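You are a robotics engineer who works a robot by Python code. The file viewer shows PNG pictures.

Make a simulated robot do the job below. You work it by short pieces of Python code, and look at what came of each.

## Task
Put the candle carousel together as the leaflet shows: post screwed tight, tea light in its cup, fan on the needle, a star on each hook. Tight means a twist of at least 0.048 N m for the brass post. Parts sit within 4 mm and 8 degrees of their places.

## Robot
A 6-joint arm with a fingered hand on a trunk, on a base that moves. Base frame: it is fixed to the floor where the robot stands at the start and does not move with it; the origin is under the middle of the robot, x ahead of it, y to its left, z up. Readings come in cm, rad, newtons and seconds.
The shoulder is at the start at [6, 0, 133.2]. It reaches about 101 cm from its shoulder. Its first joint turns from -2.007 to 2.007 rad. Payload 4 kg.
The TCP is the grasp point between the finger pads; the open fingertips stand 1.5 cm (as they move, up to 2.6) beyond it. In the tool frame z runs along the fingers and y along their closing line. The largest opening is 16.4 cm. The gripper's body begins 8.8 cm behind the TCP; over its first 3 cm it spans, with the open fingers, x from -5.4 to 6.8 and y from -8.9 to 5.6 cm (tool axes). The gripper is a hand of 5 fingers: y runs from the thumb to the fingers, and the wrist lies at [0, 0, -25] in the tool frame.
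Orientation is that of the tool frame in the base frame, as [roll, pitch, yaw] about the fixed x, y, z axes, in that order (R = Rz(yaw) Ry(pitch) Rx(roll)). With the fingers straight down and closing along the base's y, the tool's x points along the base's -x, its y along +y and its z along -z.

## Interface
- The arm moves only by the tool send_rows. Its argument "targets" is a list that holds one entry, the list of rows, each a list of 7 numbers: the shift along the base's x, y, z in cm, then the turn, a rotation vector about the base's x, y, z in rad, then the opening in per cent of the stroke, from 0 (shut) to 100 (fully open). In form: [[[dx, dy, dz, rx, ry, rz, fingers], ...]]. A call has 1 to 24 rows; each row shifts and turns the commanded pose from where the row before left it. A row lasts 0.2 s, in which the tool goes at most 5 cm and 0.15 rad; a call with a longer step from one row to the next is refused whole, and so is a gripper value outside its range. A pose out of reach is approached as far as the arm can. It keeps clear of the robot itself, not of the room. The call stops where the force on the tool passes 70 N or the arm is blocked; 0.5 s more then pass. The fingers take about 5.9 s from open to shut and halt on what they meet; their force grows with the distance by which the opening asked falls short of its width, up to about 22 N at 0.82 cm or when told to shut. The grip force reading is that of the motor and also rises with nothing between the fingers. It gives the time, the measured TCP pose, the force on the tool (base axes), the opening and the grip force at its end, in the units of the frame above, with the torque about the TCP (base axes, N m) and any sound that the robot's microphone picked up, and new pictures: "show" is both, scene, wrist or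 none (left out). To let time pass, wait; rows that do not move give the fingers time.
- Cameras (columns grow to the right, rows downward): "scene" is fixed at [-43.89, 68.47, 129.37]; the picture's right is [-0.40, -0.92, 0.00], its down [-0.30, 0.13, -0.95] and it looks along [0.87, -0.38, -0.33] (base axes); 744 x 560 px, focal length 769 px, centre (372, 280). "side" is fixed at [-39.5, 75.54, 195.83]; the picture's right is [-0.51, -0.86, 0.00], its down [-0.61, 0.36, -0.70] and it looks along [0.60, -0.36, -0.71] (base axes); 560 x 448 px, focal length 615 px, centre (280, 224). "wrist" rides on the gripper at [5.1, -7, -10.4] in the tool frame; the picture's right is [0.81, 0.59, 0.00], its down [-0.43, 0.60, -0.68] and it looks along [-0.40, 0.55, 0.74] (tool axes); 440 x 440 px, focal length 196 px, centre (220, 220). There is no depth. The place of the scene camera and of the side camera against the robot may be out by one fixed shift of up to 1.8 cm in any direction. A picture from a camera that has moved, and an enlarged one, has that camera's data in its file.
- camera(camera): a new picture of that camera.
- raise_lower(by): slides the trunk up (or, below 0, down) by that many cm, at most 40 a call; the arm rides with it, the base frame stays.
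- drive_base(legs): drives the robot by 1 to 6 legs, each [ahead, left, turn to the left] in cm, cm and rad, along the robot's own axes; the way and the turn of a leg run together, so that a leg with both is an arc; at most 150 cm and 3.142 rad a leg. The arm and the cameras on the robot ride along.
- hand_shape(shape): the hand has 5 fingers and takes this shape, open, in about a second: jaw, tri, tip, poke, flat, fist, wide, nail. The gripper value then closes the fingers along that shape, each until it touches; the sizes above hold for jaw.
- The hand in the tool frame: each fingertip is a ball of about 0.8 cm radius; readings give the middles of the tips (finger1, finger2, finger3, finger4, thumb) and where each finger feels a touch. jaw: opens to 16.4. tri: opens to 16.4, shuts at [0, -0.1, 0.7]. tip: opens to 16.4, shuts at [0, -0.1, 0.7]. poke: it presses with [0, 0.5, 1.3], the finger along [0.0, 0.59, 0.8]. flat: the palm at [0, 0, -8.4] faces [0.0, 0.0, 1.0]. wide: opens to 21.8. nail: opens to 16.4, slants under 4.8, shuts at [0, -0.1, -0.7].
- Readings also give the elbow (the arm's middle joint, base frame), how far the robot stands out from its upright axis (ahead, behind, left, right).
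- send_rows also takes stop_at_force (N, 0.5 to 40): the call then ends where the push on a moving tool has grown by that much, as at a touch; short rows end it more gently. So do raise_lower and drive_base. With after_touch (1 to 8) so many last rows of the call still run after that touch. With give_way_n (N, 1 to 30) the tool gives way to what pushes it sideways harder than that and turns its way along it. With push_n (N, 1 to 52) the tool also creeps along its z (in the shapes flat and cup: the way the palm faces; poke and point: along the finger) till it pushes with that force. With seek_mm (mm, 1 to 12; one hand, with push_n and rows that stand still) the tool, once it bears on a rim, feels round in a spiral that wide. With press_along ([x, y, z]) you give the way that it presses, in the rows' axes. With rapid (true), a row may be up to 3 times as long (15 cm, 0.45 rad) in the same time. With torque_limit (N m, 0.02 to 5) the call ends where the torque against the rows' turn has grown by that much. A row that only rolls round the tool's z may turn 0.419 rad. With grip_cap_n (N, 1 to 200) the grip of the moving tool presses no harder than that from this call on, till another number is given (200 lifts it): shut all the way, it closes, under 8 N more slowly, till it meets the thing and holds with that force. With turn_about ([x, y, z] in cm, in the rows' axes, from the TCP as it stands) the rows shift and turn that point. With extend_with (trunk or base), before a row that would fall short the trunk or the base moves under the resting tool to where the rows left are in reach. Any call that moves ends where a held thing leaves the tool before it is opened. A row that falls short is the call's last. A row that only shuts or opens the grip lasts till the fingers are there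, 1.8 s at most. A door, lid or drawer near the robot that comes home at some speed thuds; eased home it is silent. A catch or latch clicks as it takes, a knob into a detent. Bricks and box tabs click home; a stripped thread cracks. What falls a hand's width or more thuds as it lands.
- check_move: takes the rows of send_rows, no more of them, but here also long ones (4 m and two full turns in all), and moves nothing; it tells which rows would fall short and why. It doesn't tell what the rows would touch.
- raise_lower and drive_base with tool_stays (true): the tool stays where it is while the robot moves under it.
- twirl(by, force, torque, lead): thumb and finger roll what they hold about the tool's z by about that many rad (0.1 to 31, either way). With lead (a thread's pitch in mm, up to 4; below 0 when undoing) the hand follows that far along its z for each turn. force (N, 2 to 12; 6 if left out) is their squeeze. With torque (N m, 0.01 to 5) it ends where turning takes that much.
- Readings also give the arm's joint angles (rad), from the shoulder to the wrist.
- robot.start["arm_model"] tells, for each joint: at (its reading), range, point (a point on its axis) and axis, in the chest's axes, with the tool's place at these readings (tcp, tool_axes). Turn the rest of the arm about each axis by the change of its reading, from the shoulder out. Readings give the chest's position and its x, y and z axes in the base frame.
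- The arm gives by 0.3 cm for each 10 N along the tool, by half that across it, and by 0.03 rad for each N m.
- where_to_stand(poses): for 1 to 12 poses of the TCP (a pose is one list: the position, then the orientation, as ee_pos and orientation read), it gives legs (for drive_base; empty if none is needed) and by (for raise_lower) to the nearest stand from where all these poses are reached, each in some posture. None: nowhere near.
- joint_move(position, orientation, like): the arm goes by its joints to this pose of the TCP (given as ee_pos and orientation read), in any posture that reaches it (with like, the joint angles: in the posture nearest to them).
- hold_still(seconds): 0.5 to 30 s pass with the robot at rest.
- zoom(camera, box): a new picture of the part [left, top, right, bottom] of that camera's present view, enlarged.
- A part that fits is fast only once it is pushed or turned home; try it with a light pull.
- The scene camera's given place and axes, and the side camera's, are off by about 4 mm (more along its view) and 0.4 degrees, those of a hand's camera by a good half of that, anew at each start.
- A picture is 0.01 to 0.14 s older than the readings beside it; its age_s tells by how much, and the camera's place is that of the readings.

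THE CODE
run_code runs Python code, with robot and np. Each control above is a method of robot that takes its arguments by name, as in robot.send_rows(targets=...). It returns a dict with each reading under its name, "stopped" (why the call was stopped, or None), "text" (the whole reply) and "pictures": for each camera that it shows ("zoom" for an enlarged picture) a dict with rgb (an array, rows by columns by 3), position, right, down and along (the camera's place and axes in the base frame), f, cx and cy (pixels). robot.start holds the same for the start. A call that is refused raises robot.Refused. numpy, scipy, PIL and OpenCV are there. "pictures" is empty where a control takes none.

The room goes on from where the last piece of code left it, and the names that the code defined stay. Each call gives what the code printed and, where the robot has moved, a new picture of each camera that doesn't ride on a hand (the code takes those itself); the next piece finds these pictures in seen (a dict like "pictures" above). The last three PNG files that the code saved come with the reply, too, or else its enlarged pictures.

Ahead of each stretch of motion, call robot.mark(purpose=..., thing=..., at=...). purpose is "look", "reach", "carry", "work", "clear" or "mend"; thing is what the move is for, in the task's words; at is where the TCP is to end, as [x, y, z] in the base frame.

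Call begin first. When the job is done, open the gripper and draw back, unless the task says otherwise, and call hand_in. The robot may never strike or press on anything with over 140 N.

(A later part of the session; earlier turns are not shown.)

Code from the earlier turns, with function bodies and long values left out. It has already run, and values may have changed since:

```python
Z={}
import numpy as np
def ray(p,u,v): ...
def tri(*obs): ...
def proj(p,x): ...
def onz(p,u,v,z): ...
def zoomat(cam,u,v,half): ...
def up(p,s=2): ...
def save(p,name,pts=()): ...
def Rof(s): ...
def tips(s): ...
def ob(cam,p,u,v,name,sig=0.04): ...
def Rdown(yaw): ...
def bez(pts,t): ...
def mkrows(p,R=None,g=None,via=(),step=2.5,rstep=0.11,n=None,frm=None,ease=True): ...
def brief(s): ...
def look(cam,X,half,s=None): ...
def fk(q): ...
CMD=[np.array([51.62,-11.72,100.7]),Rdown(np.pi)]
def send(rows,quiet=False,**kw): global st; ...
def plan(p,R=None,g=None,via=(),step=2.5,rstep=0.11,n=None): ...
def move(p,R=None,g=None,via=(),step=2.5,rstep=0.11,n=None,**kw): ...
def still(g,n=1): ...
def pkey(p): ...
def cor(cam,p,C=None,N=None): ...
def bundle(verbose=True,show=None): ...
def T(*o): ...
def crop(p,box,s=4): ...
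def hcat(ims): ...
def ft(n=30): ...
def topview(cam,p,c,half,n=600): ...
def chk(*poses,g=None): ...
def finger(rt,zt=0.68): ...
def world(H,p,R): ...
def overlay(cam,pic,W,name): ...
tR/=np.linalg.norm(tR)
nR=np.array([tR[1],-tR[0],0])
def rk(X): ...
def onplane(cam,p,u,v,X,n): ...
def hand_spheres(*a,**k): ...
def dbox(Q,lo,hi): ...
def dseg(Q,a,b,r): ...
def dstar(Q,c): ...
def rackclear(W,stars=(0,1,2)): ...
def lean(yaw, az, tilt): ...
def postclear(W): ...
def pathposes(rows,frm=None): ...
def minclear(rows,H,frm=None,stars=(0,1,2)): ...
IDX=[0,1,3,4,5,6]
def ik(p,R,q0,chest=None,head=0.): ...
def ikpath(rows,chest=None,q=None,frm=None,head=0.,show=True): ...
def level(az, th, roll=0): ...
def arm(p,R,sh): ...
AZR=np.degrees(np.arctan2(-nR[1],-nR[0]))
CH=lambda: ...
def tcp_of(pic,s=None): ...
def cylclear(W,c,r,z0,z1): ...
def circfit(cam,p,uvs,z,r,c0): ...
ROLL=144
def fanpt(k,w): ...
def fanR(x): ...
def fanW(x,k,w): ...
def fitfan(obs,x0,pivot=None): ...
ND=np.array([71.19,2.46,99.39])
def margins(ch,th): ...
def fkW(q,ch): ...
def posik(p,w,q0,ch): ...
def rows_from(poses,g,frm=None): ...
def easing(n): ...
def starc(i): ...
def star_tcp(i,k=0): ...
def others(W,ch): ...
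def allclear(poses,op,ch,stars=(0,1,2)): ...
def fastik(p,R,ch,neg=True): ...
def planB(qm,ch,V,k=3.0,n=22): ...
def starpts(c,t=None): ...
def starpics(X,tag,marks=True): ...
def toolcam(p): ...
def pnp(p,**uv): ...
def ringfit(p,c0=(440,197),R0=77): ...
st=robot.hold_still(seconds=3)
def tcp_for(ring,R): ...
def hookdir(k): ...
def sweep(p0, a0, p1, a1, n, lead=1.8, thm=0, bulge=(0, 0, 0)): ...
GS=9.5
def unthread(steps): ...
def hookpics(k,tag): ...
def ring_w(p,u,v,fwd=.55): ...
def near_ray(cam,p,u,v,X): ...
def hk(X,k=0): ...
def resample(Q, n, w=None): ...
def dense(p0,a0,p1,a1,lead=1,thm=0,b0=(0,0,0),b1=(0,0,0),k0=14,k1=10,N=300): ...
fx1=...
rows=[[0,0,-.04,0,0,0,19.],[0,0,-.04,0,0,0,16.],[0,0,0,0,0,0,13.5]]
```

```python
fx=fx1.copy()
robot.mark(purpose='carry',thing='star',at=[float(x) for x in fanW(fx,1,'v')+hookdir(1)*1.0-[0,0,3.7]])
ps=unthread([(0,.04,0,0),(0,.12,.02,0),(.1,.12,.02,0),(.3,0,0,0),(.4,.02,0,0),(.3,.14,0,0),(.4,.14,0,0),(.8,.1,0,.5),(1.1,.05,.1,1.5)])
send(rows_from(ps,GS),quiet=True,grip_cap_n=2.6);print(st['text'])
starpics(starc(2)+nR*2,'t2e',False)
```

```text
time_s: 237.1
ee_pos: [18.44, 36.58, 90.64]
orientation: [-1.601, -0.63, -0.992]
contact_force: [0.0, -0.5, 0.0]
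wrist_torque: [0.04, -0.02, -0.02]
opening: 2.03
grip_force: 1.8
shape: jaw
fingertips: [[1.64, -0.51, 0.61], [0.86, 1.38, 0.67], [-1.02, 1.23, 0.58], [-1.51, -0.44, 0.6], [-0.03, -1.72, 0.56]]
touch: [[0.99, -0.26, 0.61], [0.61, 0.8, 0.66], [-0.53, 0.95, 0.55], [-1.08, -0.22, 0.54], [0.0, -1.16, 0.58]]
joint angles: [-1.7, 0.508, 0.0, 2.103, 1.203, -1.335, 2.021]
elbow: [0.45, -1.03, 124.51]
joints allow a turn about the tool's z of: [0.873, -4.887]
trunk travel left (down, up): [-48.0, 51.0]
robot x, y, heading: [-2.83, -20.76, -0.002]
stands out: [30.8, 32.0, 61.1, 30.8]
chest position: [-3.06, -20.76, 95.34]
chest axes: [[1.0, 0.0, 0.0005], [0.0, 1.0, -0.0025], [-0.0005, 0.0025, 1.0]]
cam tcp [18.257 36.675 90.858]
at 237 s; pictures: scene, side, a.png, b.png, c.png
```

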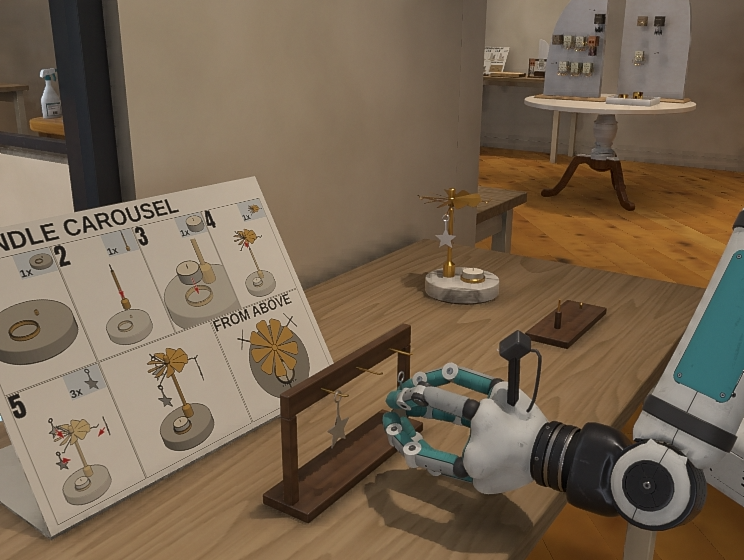

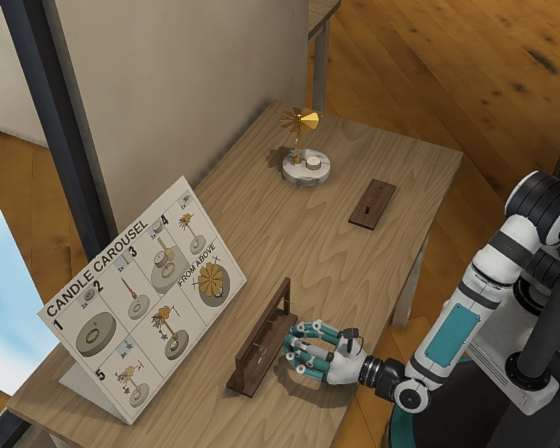

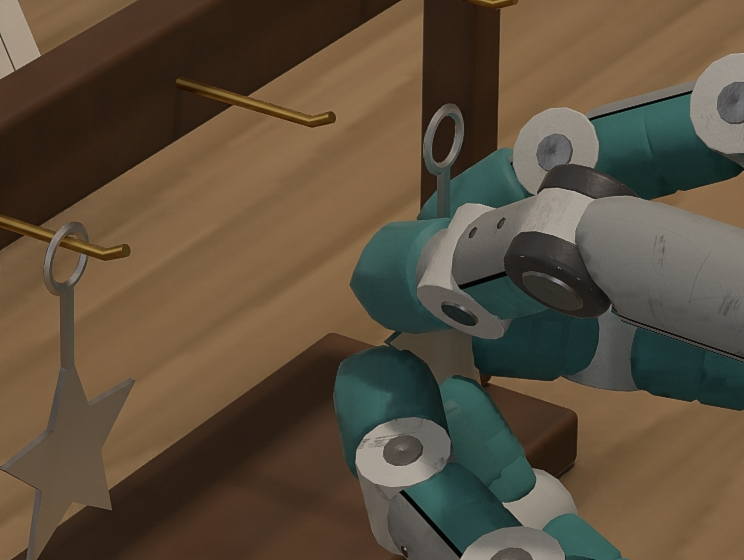

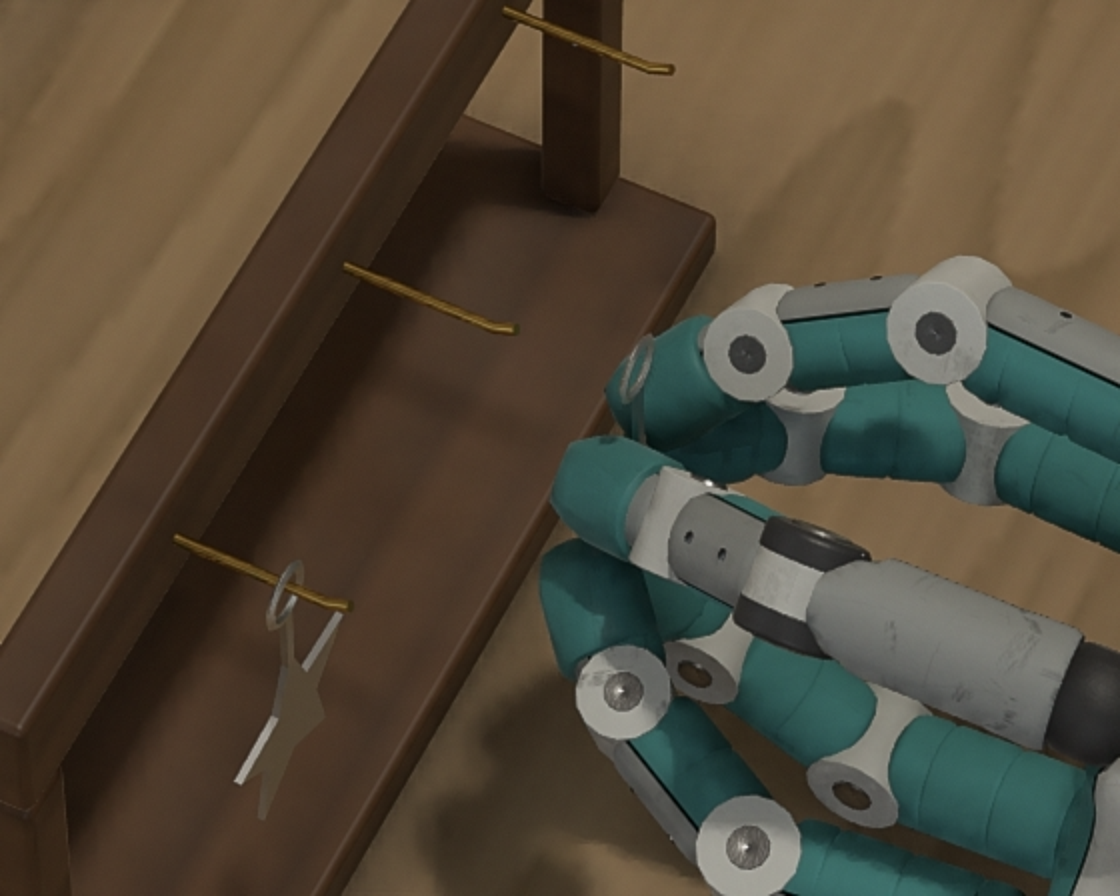

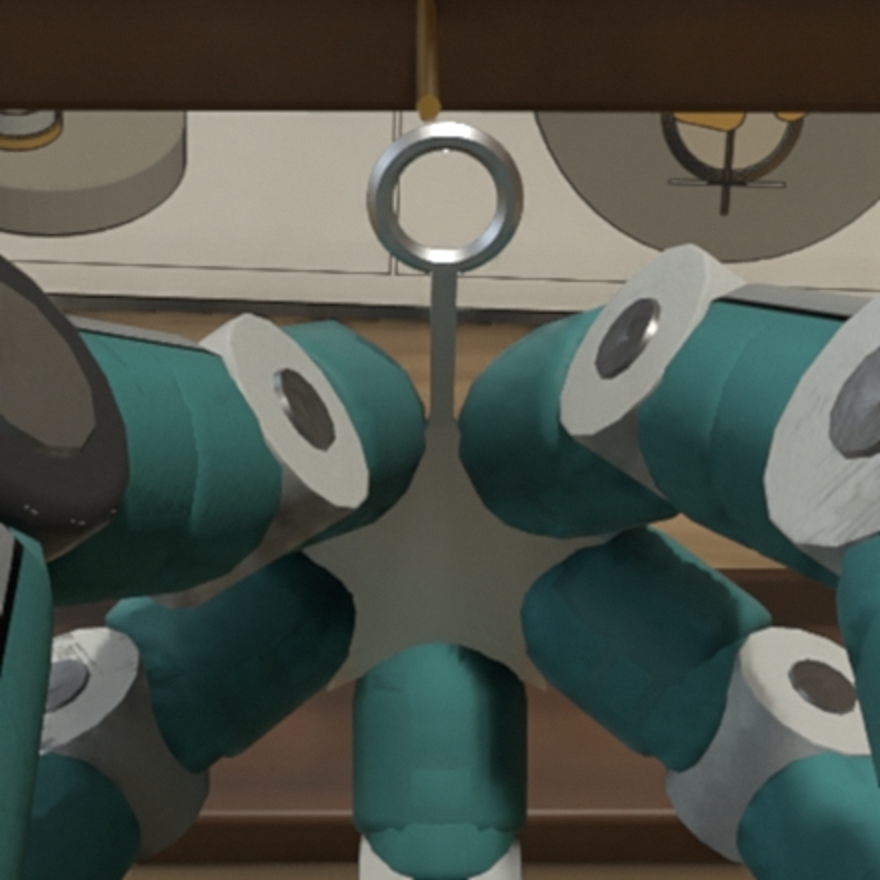

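```python
q=toolcam(Z['wt2e']);print(q['position'])
rw=ring_w(Z['wt2e'],444.5,197,fwd=.66);RING=Rof(st).T@(rw-tcp_of(Z['wt2e']));print('RING',RING)
print('tri',T(('scene',Z['st2e'],444,139),('side',Z['dt2e'],637,369),('wrist',Z['wt2e'],444.5,197)),rw)
tip1=fanW(fx,1,'t');val1=fanW(fx,1,'v');hd=hookdir(1)
q0=np.array([0,.7,0,1.6,-1.2,-1.2,2.9])
for az in(54,60,66,72):
  for th in(4,10,16):
    R=level(az,th,ROLL);out=[]
    for X in(tip1+hd*1.5,val1):
        qq,e,mg=ik(tcp_for(X,R),R,q0,CH());out.append(qq[IDX].round(2))
    print(az,th,out,'roll max',round(ROLL-np.degrees(max(o[5] for o in out)-2.93),1))
```

```text
[  4.798  -6.899 -10.248]
RING [ 2.149 -2.955  0.66 ]
tri (array([18.95 , 37.088, 94.513]), [0.03, 0.02, 0.05]) [18.888 37.078 94.494]
54 4 [array([ 0.13,  0.55,  1.83, -1.24, -1.18,  3.23]), array([ 0.08,  0.57,  1.82, -1.2 , -1.16,  3.21])] roll max 126.8
54 10 [array([ 0.13,  0.5 ,  1.82, -1.35, -1.09,  3.32]), array([ 0.09,  0.52,  1.82, -1.31, -1.06,  3.3 ])] roll max 121.7
54 16 [array([ 0.13,  0.46,  1.81, -1.47, -1.01,  3.43]), array([ 0.08,  0.47,  1.81, -1.43, -0.98,  3.41])] roll max 115.4
60 4 [array([ 0.15,  0.61,  1.73, -1.36, -1.26,  3.29]), array([ 0.11,  0.62,  1.73, -1.32, -1.23,  3.27])] roll max 123.4
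60 10 [array([ 0.15,  0.56,  1.73, -1.46, -1.18,  3.38]), array([ 0.11,  0.57,  1.73, -1.42, -1.15,  3.36])] roll max 118.2
60 16 [array([ 0.15,  0.52,  1.72, -1.57, -1.11,  3.47]), array([ 0.11,  0.53,  1.72, -1.54, -1.07,  3.46])] roll max 113.1
66 4 [array([ 0.17,  0.66,  1.63, -1.45, -1.34,  3.35]), array([ 0.12,  0.68,  1.63, -1.42, -1.31,  3.34])] roll max 119.9
66 10 [array([ 0.17,  0.62,  1.63, -1.55, -1.27,  3.43]), array([ 0.13,  0.63,  1.63, -1.52, -1.23,  3.41])] roll max 115.4
66 16 [array([ 0.16,  0.58,  1.62, -1.66, -1.2 ,  3.51]), array([ 0.12,  0.59,  1.62, -1.63, -1.17,  3.5 ])] roll max 110.8
72 4 [array([ 0.17,  0.73,  1.52, -1.54, -1.42,  3.41]), array([ 0.14,  0.74,  1.52, -1.51, -1.39,  3.39])] roll max 116.5
72 10 [array([ 0.18,  0.68,  1.52, -1.63, -1.36,  3.47]), array([ 0.14,  0.69,  1.52, -1.61, -1.32,  3.46])] roll max 113.1
72 16 [array([ 0.17,  0.65,  1.51, -1.73, -1.3 ,  3.55]), array([ 0.13,  0.66,  1.51, -1.71, -1.27,  3.54])] roll max 108.5
at 237 s; pictures: none, as the robot has not moved
```

```python
from scipy.interpolate import CubicSpline, PchipInterpolator
def spline(W,N=240):
    Ps=np.array([w_[0] for w_ in W],float);A=np.array([w_[1] for w_ in W],float)
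    L=np.r_[0,np.cumsum(np.linalg.norm(np.diff(Ps,axis=0),axis=1)**.8)]
    cp=CubicSpline(L,Ps,bc_type='natural');ca=PchipInterpolator(L,A)
    return [(cp(s),ca(s)) for s in np.linspace(0,L[-1],N)]
AH=(68,12,110)
seg=(tip1-val1)/np.linalg.norm(tip1-val1)
hover=tip1+seg*1.3+hd*.3
pH=tcp_for(hover,level(*AH));print(hover,pH)
p0=CMD[0].copy()
W=[(p0,(AZR,1.5,ROLL)),(p0+nR*1.7+tR*4+[0,0,.8],(29,4,ROLL)),(p0+nR*.3+tR*13+[0,0,3],(22,7,ROLL)),([43,18,96.8],(19,9,140)),([57,2,97.5],(36,10,126)),([65.5,-8,97.3],(58,11.5,114)),(pH,AH)]
Q=spline(W)
ps=resample(Q,24,[.35,.7,.95]+[1]*17+[.95,.75,.5,.22]);rows=rows_from(ps,GS)
print(np.round([[np.linalg.norm(r[:3]),np.linalg.norm(r[3:6])] for r in rows],2).T)
ikpath(rows,CH())
print(allclear([(p,level(*a)) for p,a in Q[::2]],2,CH(),stars=(0,)))
print('r',np.round([np.linalg.norm((p-ND)[:2]) for p,R in ps[-10:]],1),'ring r',np.round([np.linalg.norm((p+R@RING-ND)[:2]) for p,R in ps[-10:]],1))
print(robot.check_move(targets=[rows])['text'])
```

```text
[70.191 -6.451 99.44 ] [71.607 -8.398 96.614]
[[1.24 2.49 3.37 3.58 3.84 4.02 4.04 4.03 4.02 3.99 3.76 3.53 3.39 3.32
  3.3  3.31 3.2  3.03 2.91 2.85 2.79 2.3  1.57 0.7 ]
 [0.02 0.04 0.06 0.06 0.03 0.02 0.02 0.02 0.02 0.02 0.04 0.06 0.07 0.08
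  0.08 0.08 0.09 0.1  0.11 0.12 0.1  0.08 0.05 0.02]]
1 [18.471 35.338 91.165] [-1.702  0.47   2.136  1.226 -1.327  2.013] 0.0 0.09
2 [18.875 32.92  91.618] [-1.707  0.414  2.192  1.273 -1.324  2.003] 0.0 0.09
3 [20.265 29.945 92.366] [-1.692  0.343  2.254  1.319 -1.318  1.986] 0.0 0.1
4 [22.552 27.321 93.221] [-1.65   0.277  2.304  1.344 -1.301  1.965] 0.0 0.11
5 [25.573 25.112 94.088] [-1.579  0.213  2.35   1.321 -1.264  1.951] 0.0 0.15
6 [29.129 23.409 94.873] [-1.482  0.162  2.383  1.263 -1.209  1.937] 0.0 0.18
7 [32.877 22.057 95.533] [-1.375  0.128  2.395  1.193 -1.145  1.921] 0.0 0.17
8 [36.665 20.783 96.083] [-1.265  0.108  2.395  1.113 -1.077  1.909] 0.0 0.17
9 [40.386 19.33  96.533] [-1.153  0.096  2.39   1.023 -1.009  1.905] 0.0 0.18
10 [43.889 17.451 96.881] [-1.039  0.083  2.389  0.917 -0.939  1.916] 0.0 0.18
11 [46.875 15.173 97.118] [-0.917  0.062  2.404  0.762 -0.865  1.954] 0.0 0.16
12 [49.383 12.694 97.269] [-0.787  0.04   2.423  0.552 -0.794  2.028] 0.0 0.14
13 [51.561 10.096 97.366] [-0.648  0.025  2.434  0.29  -0.74   2.142] 0.0 0.13
14 [53.52   7.414 97.428] [-0.505  0.024  2.432 -0.007 -0.716  2.288] 0.0 0.13
15 [55.341  4.664 97.469] [-0.363  0.038  2.412 -0.31  -0.728  2.438] 0.0 0.15
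16 [57.091  1.852 97.502] [-0.23   0.068  2.373 -0.586 -0.77   2.568] 0.0 0.19
17 [58.764 -0.88  97.528] [-0.107  0.113  2.312 -0.836 -0.836  2.672] 0.0 0.25
18 [60.439 -3.403 97.533] [ 0.     0.177  2.223 -1.061 -0.92   2.749] 0.0 0.25
19 [62.271 -5.662 97.497] [ 0.086  0.26   2.106 -1.252 -1.014  2.801] 0.0 0.2
20 [64.464 -7.483 97.381] [ 0.146  0.36   1.958 -1.407 -1.107  2.838] 0.0 0.16
21 [67.078 -8.418 97.147] [ 0.172  0.471  1.791 -1.517 -1.183  2.872] 0.0 0.13
22 [69.356 -8.536 96.889] [ 0.175  0.564  1.646 -1.582 -1.234  2.903] 0.0 0.1
23 [70.914 -8.452 96.699] [ 0.173  0.628  1.544 -1.618 -1.266  2.927] 0.0 0.08
24 [71.607 -8.398 96.614] [ 0.172  0.657  1.498 -1.633 -1.28   2.939] 0.0 0.06
{'bar': 4.19, 'up': 4.19, 'foot': 5.63, 'pins': 2.15, 'stars': 3.54, 'table': 2.76, 'leaf': 15.9, 'box': 13.7, 'peg': 5.5, 'fan': 1.01, 'base': 6.78}
r [16.  14.1 12.9 12.2 12.1 12.  11.6 11.1 10.9 10.9] ring r [15.8 13.8 12.4 11.6 11.2 10.9 10.2  9.5  9.1  9. ]
every row is in reach
fingertips at the last pose, as now bent (base frame): [[72.1, -7.5, 97.9], [73.4, -8.3, 96.7], [72.6, -8.4, 94.9], [70.9, -7.7, 95.0], [70.5, -7.1, 96.9]]
at 237 s; pictures: scene, side
```

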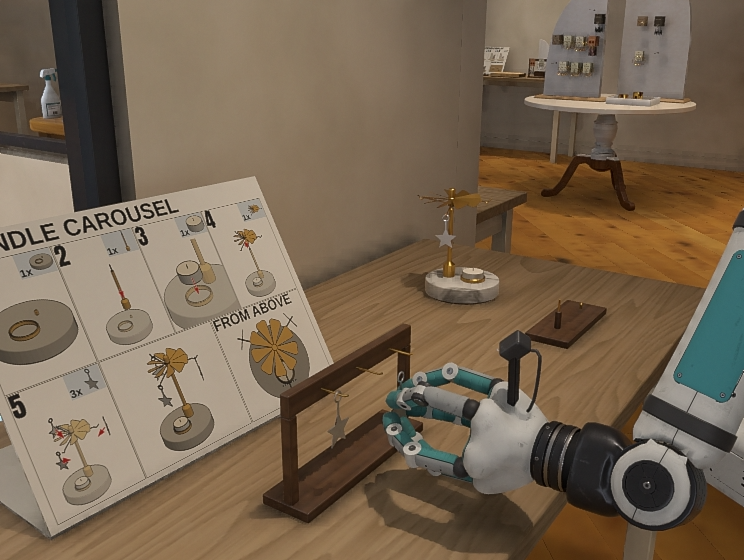

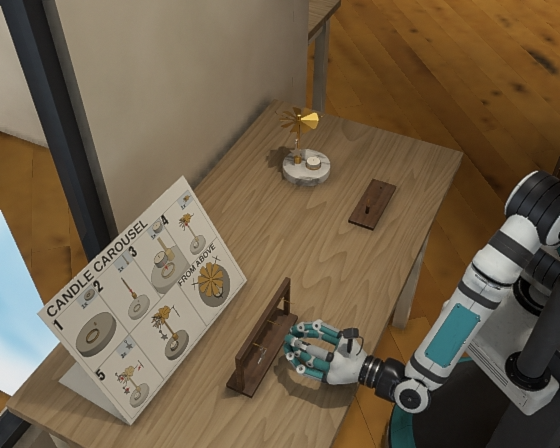

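```python
AH=(68,12,109)
hover=tip1+seg*1.3+hd*1.0
pH=tcp_for(hover,level(*AH));print(hover,pH)
W=[(p0,(AZR,1.5,ROLL)),(p0+nR*1.7+tR*4+[0,0,.8],(29,4,ROLL)),(p0+nR*.3+tR*13+[0,0,3],(22,7,ROLL)),([43.5,18,96.8],(19,9,140)),([56.5,1.5,97.5],(34,10,126)),([65.3,-9.6,97.3],(58,11.5,113)),(pH,AH)]
Q=spline(W)
ps=resample(Q,24,[.35,.7,.95]+[1]*16+[.95,.85,.65,.42,.2]);rows=rows_from(ps,GS)
qq,m=ikpath(rows,CH(),show=False);c=allclear([(p,level(*a)) for p,a in Q[::2]],2,CH(),stars=(0,));print(qq,m,c,max(np.linalg.norm(r[:3]) for r in rows),max(np.linalg.norm(r[3:6]) for r in rows))
print('ring r',np.round([np.linalg.norm((p+R@RING-ND)[:2]) for p,R in ps[-10:]],1))
assert m>.06 and c['fan']>1.5
send(rows)
def hookpics2(k,tag,half=40):
    X=fanW(fx,k,'t');m=[fanW(fx,j,w) for j in range(3) for w in'tv']+[fx[:3]]
    Z['s'+tag]=look('scene',X*.75+ND*.25-[0,0,.5],half);save(cor('scene',Z['s'+tag]),'a.png')
    Z['d'+tag]=look('side',X*.75+ND*.25-[0,0,.5],half*.75);save(cor('side',Z['d'+tag]),'b.png')
    Z['w'+tag]=up(robot.zoom(camera='wrist',box=[162,75,282,195])['pictures']['zoom']);save(cor('wrist',Z['w'+tag]),'c.png',m);print('cam tcp',tcp_of(Z['w'+tag]),'pred',[proj(cor('wrist',Z['w'+tag]),fanW(fx,k,w)) for w in('t','v','top')])
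hookpics2(1,'k1')
```

```text
[70.093 -7.144 99.44 ] [71.56  -9.104 96.649]
[ 0.183  0.659  0.     1.494 -1.64  -1.29   2.923] 0.07918253754669946 {'bar': 4.15, 'up': 4.15, 'foot': 5.63, 'pins': 2.15, 'stars': 3.54, 'table': 2.76, 'leaf': 15.6, 'box': 13.7, 'peg': 5.4, 'fan': 1.75, 'base': 7.12} 4.19196852675904 0.1216569225247015
ring r [15.  13.5 12.7 12.4 12.4 12.2 11.3 10.4  9.9  9.7]
time_s: 242.4
ee_pos: [71.86, -9.07, 96.31]
orientation: [-2.138, -1.181, 0.14]
contact_force: [0.1, 0.2, 0.5]
wrist_torque: [0.03, -0.02, 0.0]
opening: 1.9
grip_force: 2.9
shape: jaw
fingertips: [[1.64, -0.51, 0.61], [0.86, 1.32, 0.7], [-1.02, 1.23, 0.58], [-1.51, -0.44, 0.6], [-0.04, -1.7, 0.67]]
touch: [[0.91, -0.31, 0.62], [0.47, 0.86, 0.73], [-0.67, 0.94, 0.58], [-1.19, -0.3, 0.57], [0.05, -1.13, 0.68]]
joint angles: [0.182, 0.656, 0.0, 1.51, -1.627, -1.285, 2.909]
elbow: [27.25, -25.55, 121.13]
joints allow a turn about the tool's z of: [0.0, -5.934]
trunk travel left (down, up): [-48.0, 51.0]
robot x, y, heading: [-2.83, -20.76, -0.002]
stands out: [79.2, 32.0, 30.8, 30.8]
chest position: [-2.79, -20.86, 95.37]
chest axes: [[1.0, 0.0, -0.002], [0.0, 1.0, -0.0006], [0.002, 0.0006, 1.0]]
CMD [71.56  -9.104 96.649] fk [74.489 11.75   1.151]
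cam tcp [71.707 -8.986 96.406] pred [array([371.76 , 455.204]), array([324.342, 449.53 ]), array([ 410.553, -241.126])]
at 242 s; pictures: scene, side, a.png, b.png, c.png
```

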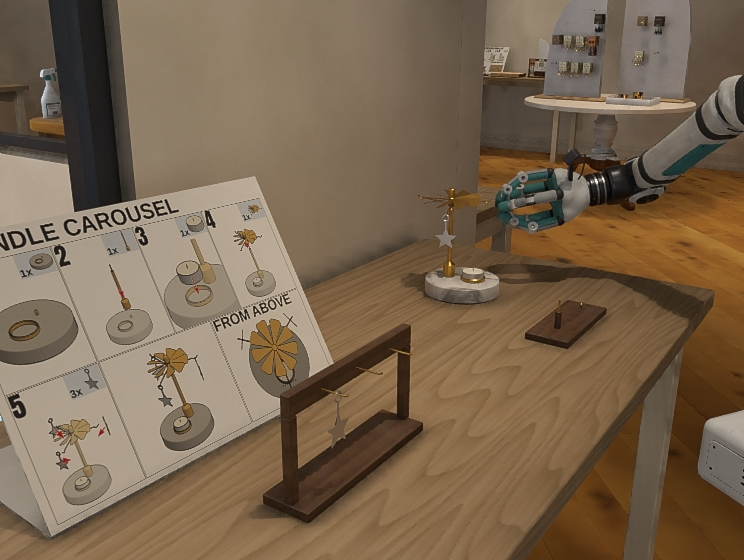

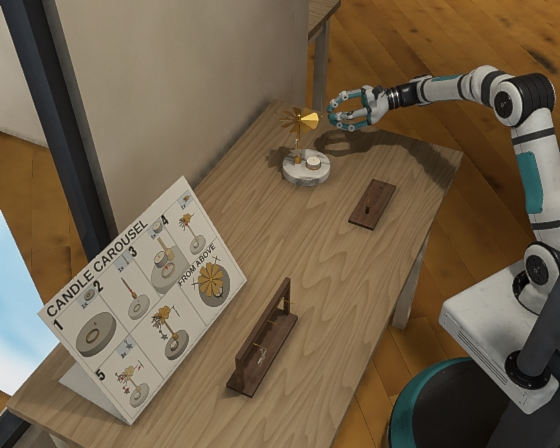

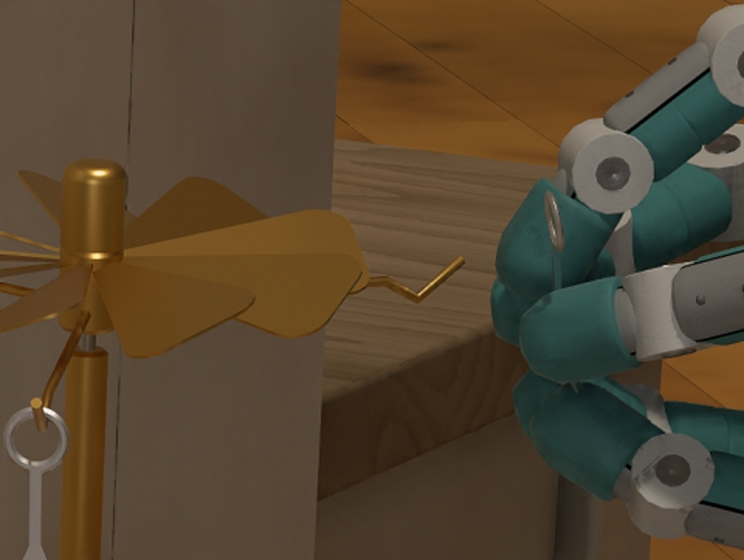

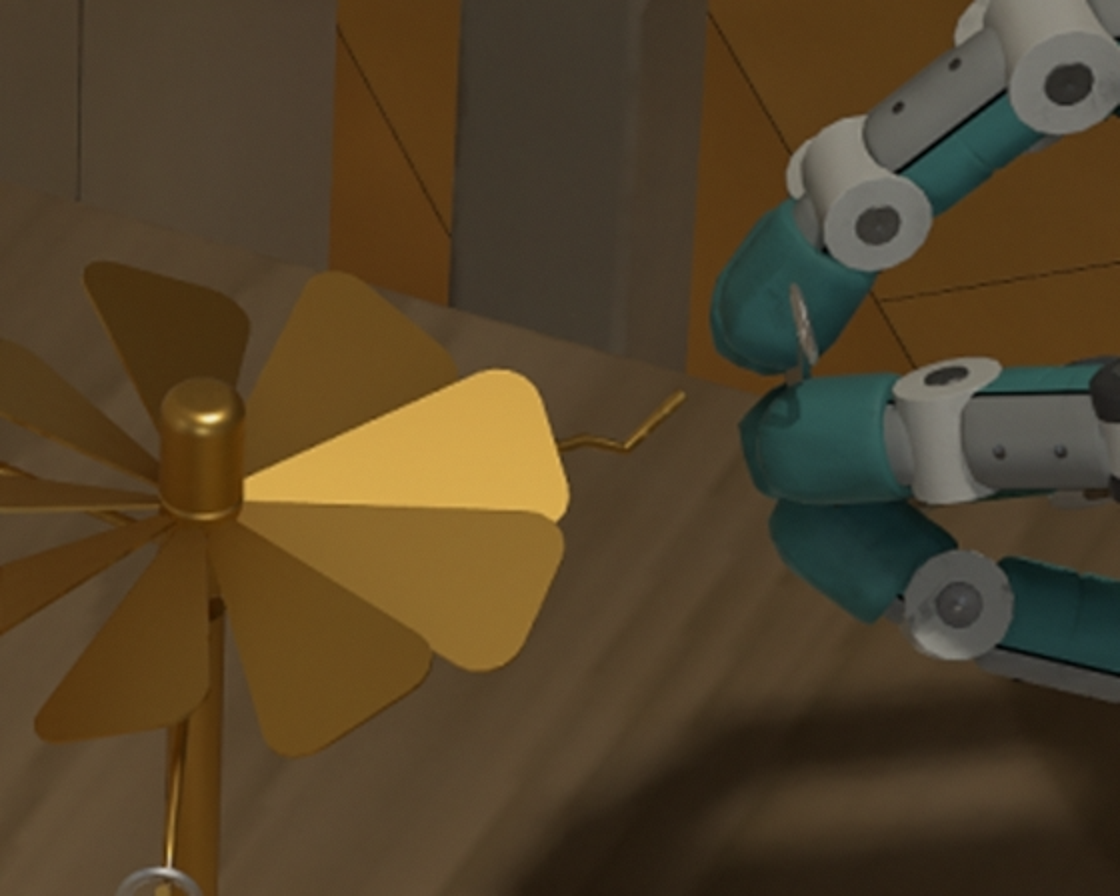

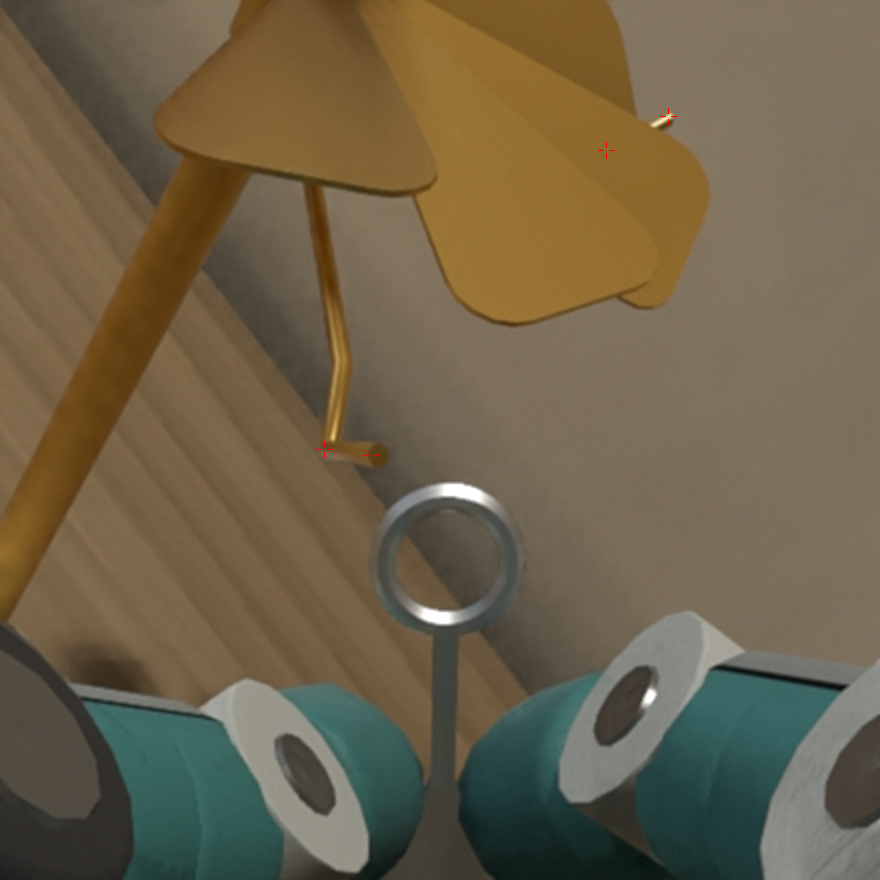

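```python
def tri3(tag,s,d,w_):
    return T(*[(c,Z[k+tag],*uv) for c,k,uv in(('scene','s',s),('side','d',d),('wrist','w',w_)) if uv is not None])
rg=tri3('k1',(555,222),(804,324),(447.5,557.5));tp=tri3('k1',(463,260),(683,395),(378,455));vl=tri3('k1',(417,298),(626,446),(330,449));kn=tri3('k1',(381,281),(583,438),(343,360))
print(rg,tp,vl,kn,sep='\n');print('RING now',Rof(st).T@(rg[0]-tcp_of(Z['wk1'])),RING)
print('hk',hk(rg[0],1),hk(tp[0],1),hk(vl[0],1),hk(kn[0],1))
Z['wk1b']=up(robot.zoom(camera='wrist',box=[162,125,282,245])['pictures']['zoom']);save(Z['wk1b'],'c.png')
```

```text
(array([70.173, -7.068, 99.269]), [0.03, 0.02, 0.05])
(array([70.383, -5.177, 98.629]), [0.02, 0.03, 0.05])
(array([70.521, -4.31 , 97.944]), [0.02, 0.02, 0.02])
(array([70.568, -3.547, 98.342]), [0.05, 0.05, 0.04])
RING now [ 2.173 -3.03   0.575] [ 2.149 -2.955  0.66 ]
hk [2.805 0.068 1.349] [0.903 0.011 0.708] [0.025 0.027 0.023] [-0.737 -0.033  0.421]
at 242 s; pictures: c.png
```

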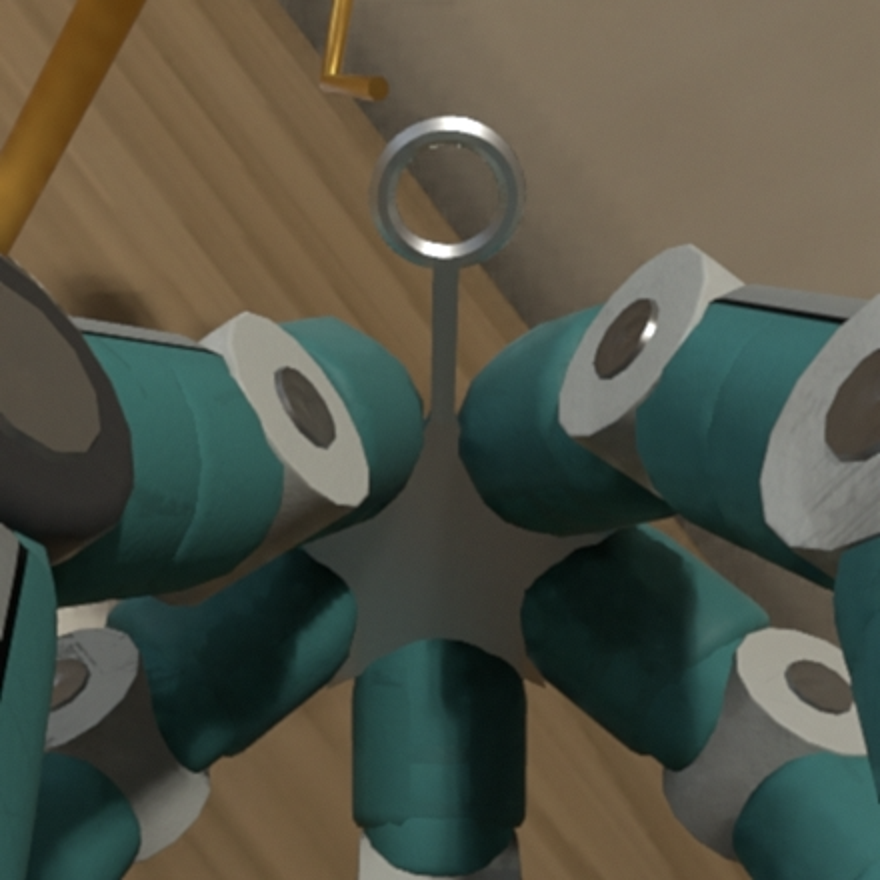

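```python
RING=np.array([2.17,-3.02,.6])
tip1=tp[0];val1=vl[0];seg=(tip1-val1)/np.linalg.norm(tip1-val1)
d=tip1+seg*.45-rg[0];print(d)
p0=CMD[0].copy();RH=level(*AH)
send(rows_from([(p0+d*f,RH) for f in(.2,.55,.85,1)],GS),quiet=True);print(st['stopped'],st['joint angles'])
hookpics2(1,'k2',32)
```

```text
[ 0.154  1.541 -0.364]
None [0.154, 0.653, 0.0, 1.522, -1.611, -1.262, 2.902]
cam tcp [71.795 -7.337 96.198] pred [array([416.294, 575.187]), array([362.478, 560.247]), array([ 452.267, -183.692])]
at 244 s; pictures: scene, side, a.png, b.png, c.png
```

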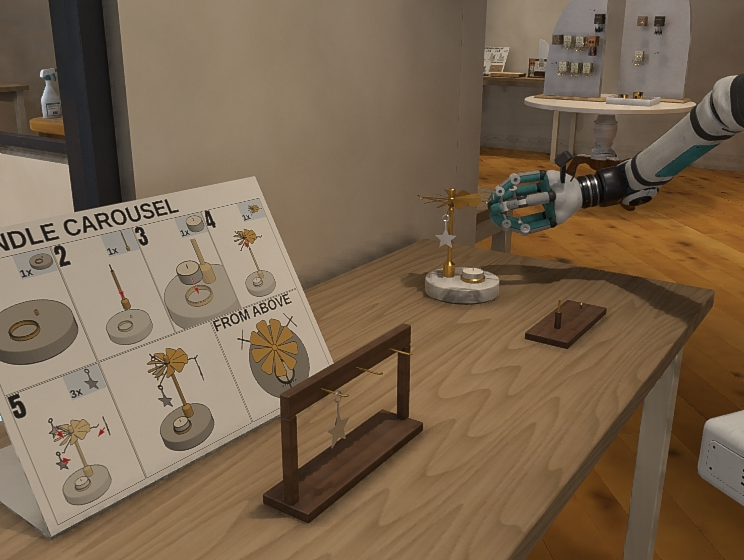

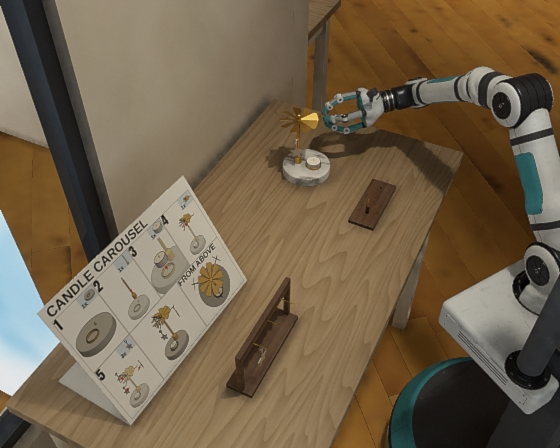

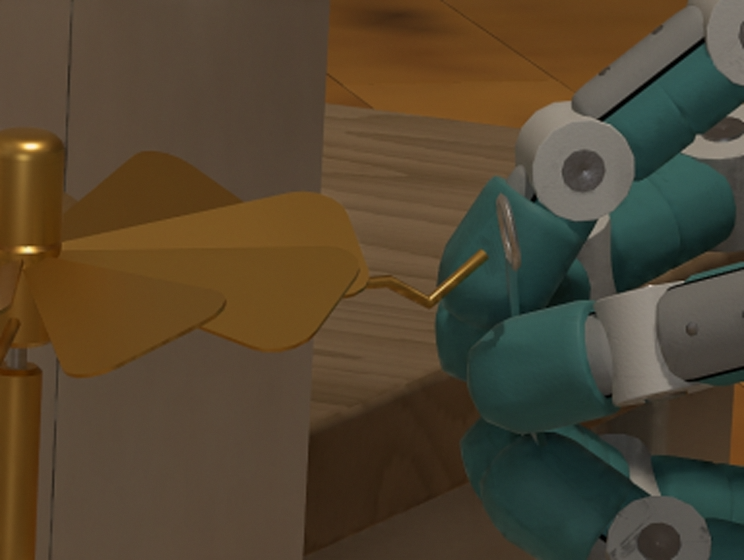

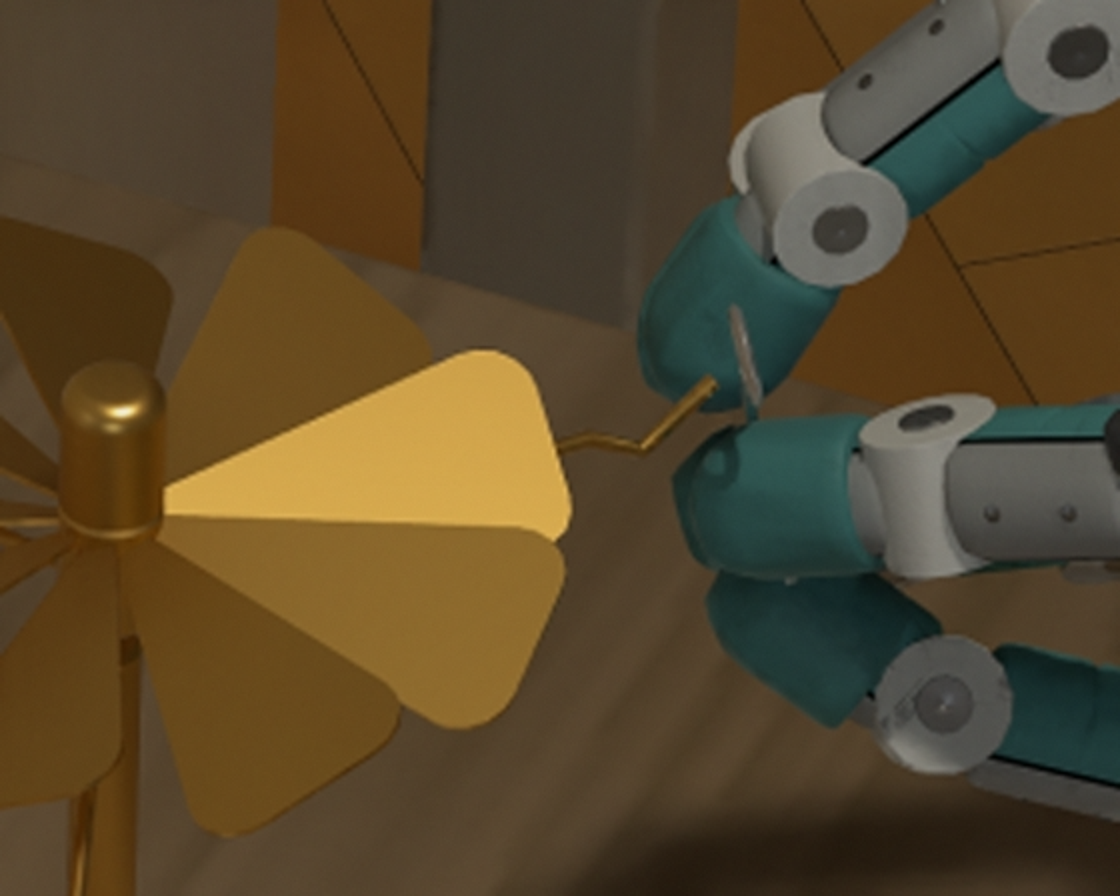

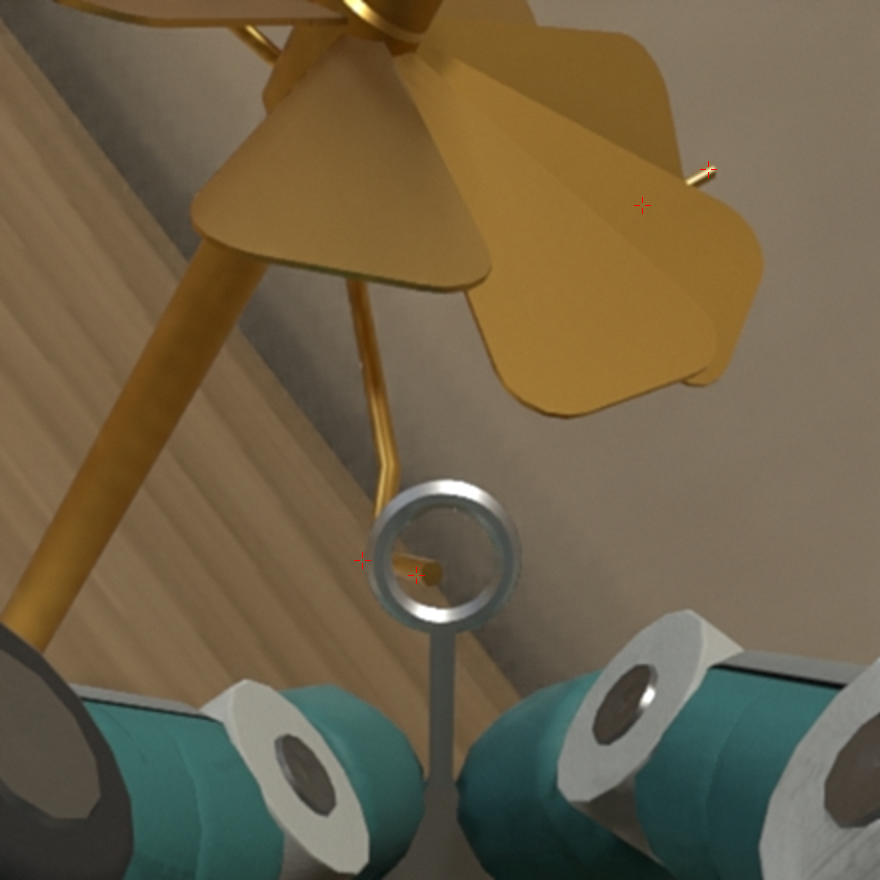

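```python
rg=tri3('k2',(509,231),(746,357),(444.5,555));tp=tri3('k2',(485,254),(714,382),(430,574));print(rg,tp,tip1)
e=rg[0]-tp[0];al=e@seg;off=e-al*seg;print('along',al,'off',off,np.linalg.norm(off))
Ls=np.linalg.norm(tip1-val1);p0=CMD[0].copy()
assert np.linalg.norm(off)<.3
ps=[(p0-off*a-seg*b,RH) for a,b in((.7,.05),(1,.25),(1,.55),(1,.85),(1,1.15),(1,al+Ls-.15))]
send(rows_from(ps,GS),quiet=True);print(st['stopped'],st['joint angles'])
hookpics2(1,'k3',32)
```

```text
(array([70.186, -5.443, 99.032]), [0.03, 0.07, 0.09]) (array([70.408, -5.18 , 98.641]), [0.02, 0.06, 0.08]) [70.383 -5.177 98.629]
along 0.4722126558366047 off [-0.163  0.105  0.101] 0.21875453836939626
None [0.138, 0.674, 0.0, 1.513, -1.597, -1.248, 2.889]
cam tcp [72.089 -6.445 95.161] pred [array([480.946, 560.625]), array([415.792, 545.149]), array([ 511.289, -273.15 ])]
at 246 s; pictures: scene, side, a.png, b.png, c.png
```

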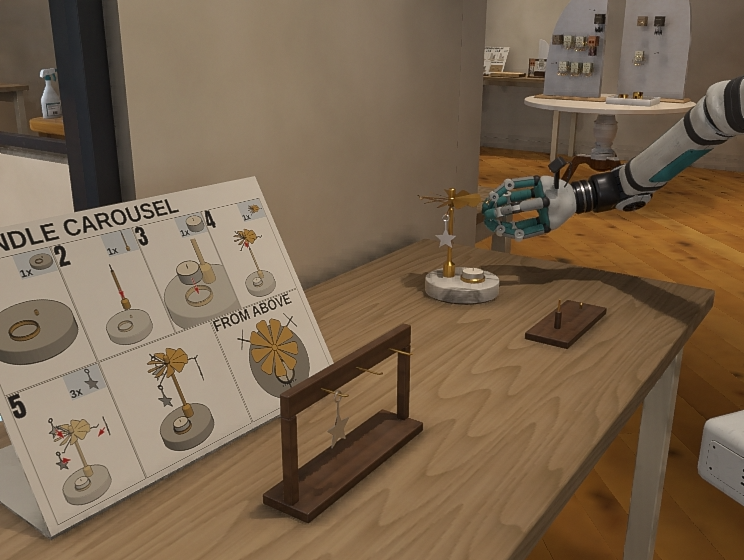

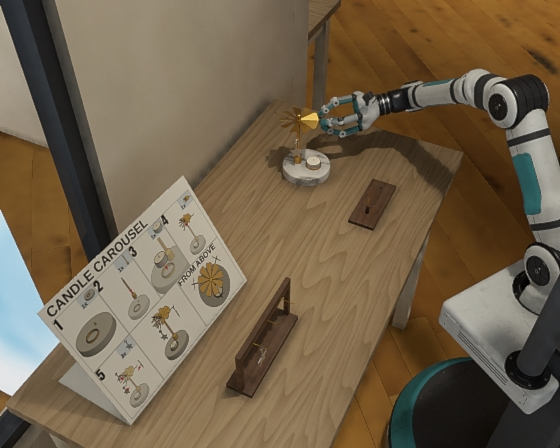

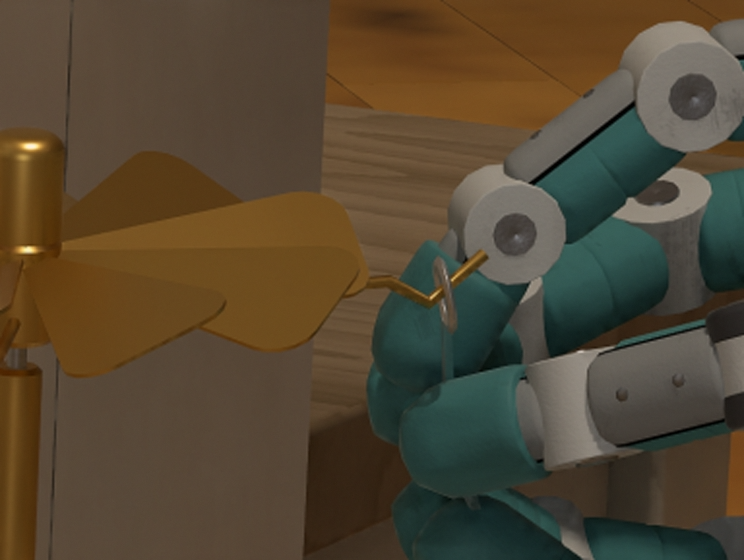

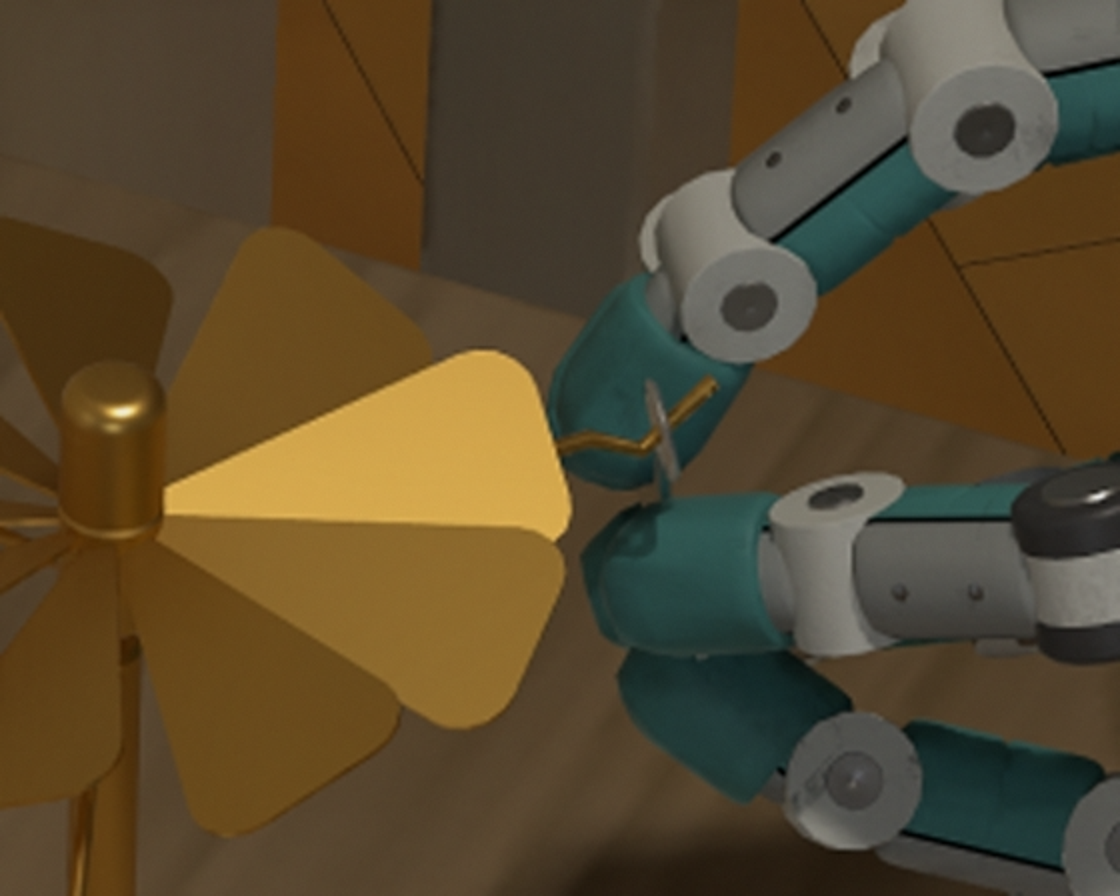

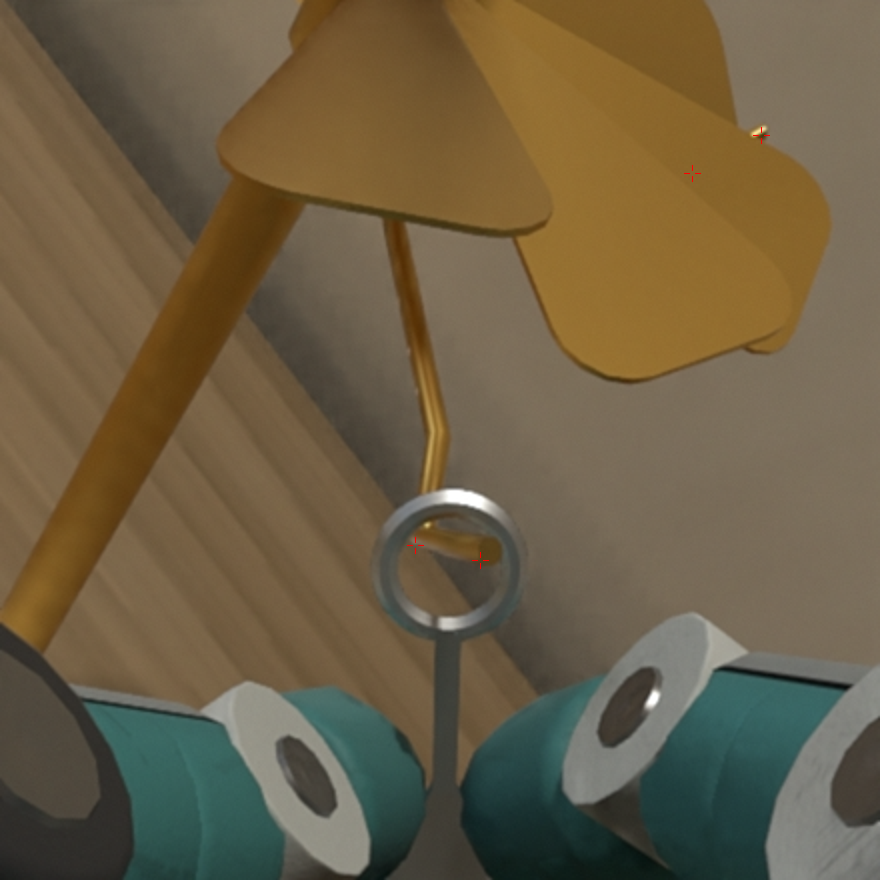

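```python
rg=tri3('k3',(445,295),(663,431),(450,564));tp=tri3('k3',(485,254),(714,383),(491,552));print(rg,tp,tip1)
ringnow=rg[0]+(tip1-tp[0]);print(hk(ringnow,1))
offA=ringnow-(CMD[0]+CMD[1]@RING);print('offset',offA)
def ringat(ph,r,z): return np.array([ND[0]+r*np.cos(np.radians(ph)),ND[1]+r*np.sin(np.radians(ph)),z])
d=ringnow-ND;ph0=np.degrees(np.arctan2(d[1],d[0]))%360;r0=np.linalg.norm(d[:2]);rv=np.linalg.norm((val1-ND)[:2]);print(ph0,r0,ringnow[2],rv,val1[2])
for ph in(254,244,234,224,214,204,184,164,144):
    az=min(ph-180,68-(ph0-ph)*.62);az=max(az,-32)
    for th in(6,10):
        R=level(az,th,ROLL);qq,e,mg=ik(tcp_for(ringat(ph,rv,97.9),R),R,np.array([0,.5,0,1.8,(204-ph)/50,-1,2.5]),CH())
        print(ph,round(az),th,qq[IDX].round(2),'roll max',round(ROLL-np.degrees(qq[6]-2.9),1))
```

```text
(array([70.576, -4.616, 98.041]), [0.04, 0.04, 0.08]) (array([70.357, -5.149, 98.66 ]), [0.02, 0.05, 0.07]) [70.383 -5.177 98.629]
[0.345 0.153 0.089]
offset [ 0.081 -0.028 -0.136]
265.26380986602646 7.1289622296518065 98.00985726468114 6.802959831970972 97.94394789746832
254 61 6 [ 0.11  0.58  1.77 -1.36 -1.22  3.28] roll max 122.0
254 61 10 [ 0.11  0.55  1.77 -1.43 -1.16  3.34] roll max 118.7
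244 55 6 [ 0.08  0.5   1.9  -1.23 -1.14  3.2 ] roll max 126.9
244 55 10 [ 0.08  0.47  1.9  -1.3  -1.08  3.26] roll max 123.3
234 49 6 [ 0.03  0.44  2.02 -1.07 -1.07  3.11] roll max 132.2
234 49 10 [ 0.03  0.4   2.02 -1.14 -0.99  3.17] roll max 128.4
224 42 6 [-0.03  0.38  2.12 -0.88 -1.    3.  ] roll max 138.1
224 42 10 [-0.03  0.34  2.11 -0.95 -0.92  3.07] roll max 134.3
214 34 6 [-0.12  0.32  2.21 -0.6  -0.93  2.85] roll max 147.0
214 34 10 [-0.12  0.28  2.2  -0.65 -0.83  2.9 ] roll max 143.8
204 24 6 [-0.26  0.28  2.26 -0.21 -0.88  2.63] roll max 159.3
204 24 10 [-0.26  0.24  2.26 -0.23 -0.76  2.66] roll max 158.0
184 4 6 [-0.53  0.32  2.21  0.59 -0.93  2.18] roll max 185.0
184 4 10 [-0.53  0.28  2.2   0.64 -0.83  2.13] roll max 188.1
164 -16 6 [-0.72  0.47  1.96  1.19 -1.13  1.86] roll max 203.7
164 -16 10 [-0.72  0.44  1.95  1.26 -1.06  1.8 ] roll max 207.3
144 -32 6 [-0.79  0.66  1.63  1.5  -1.33  1.66] roll max 215.0
144 -32 10 [-0.79  0.63  1.63  1.57 -1.29  1.61] roll max 217.7
at 246 s; pictures: none, as the robot has not moved
```

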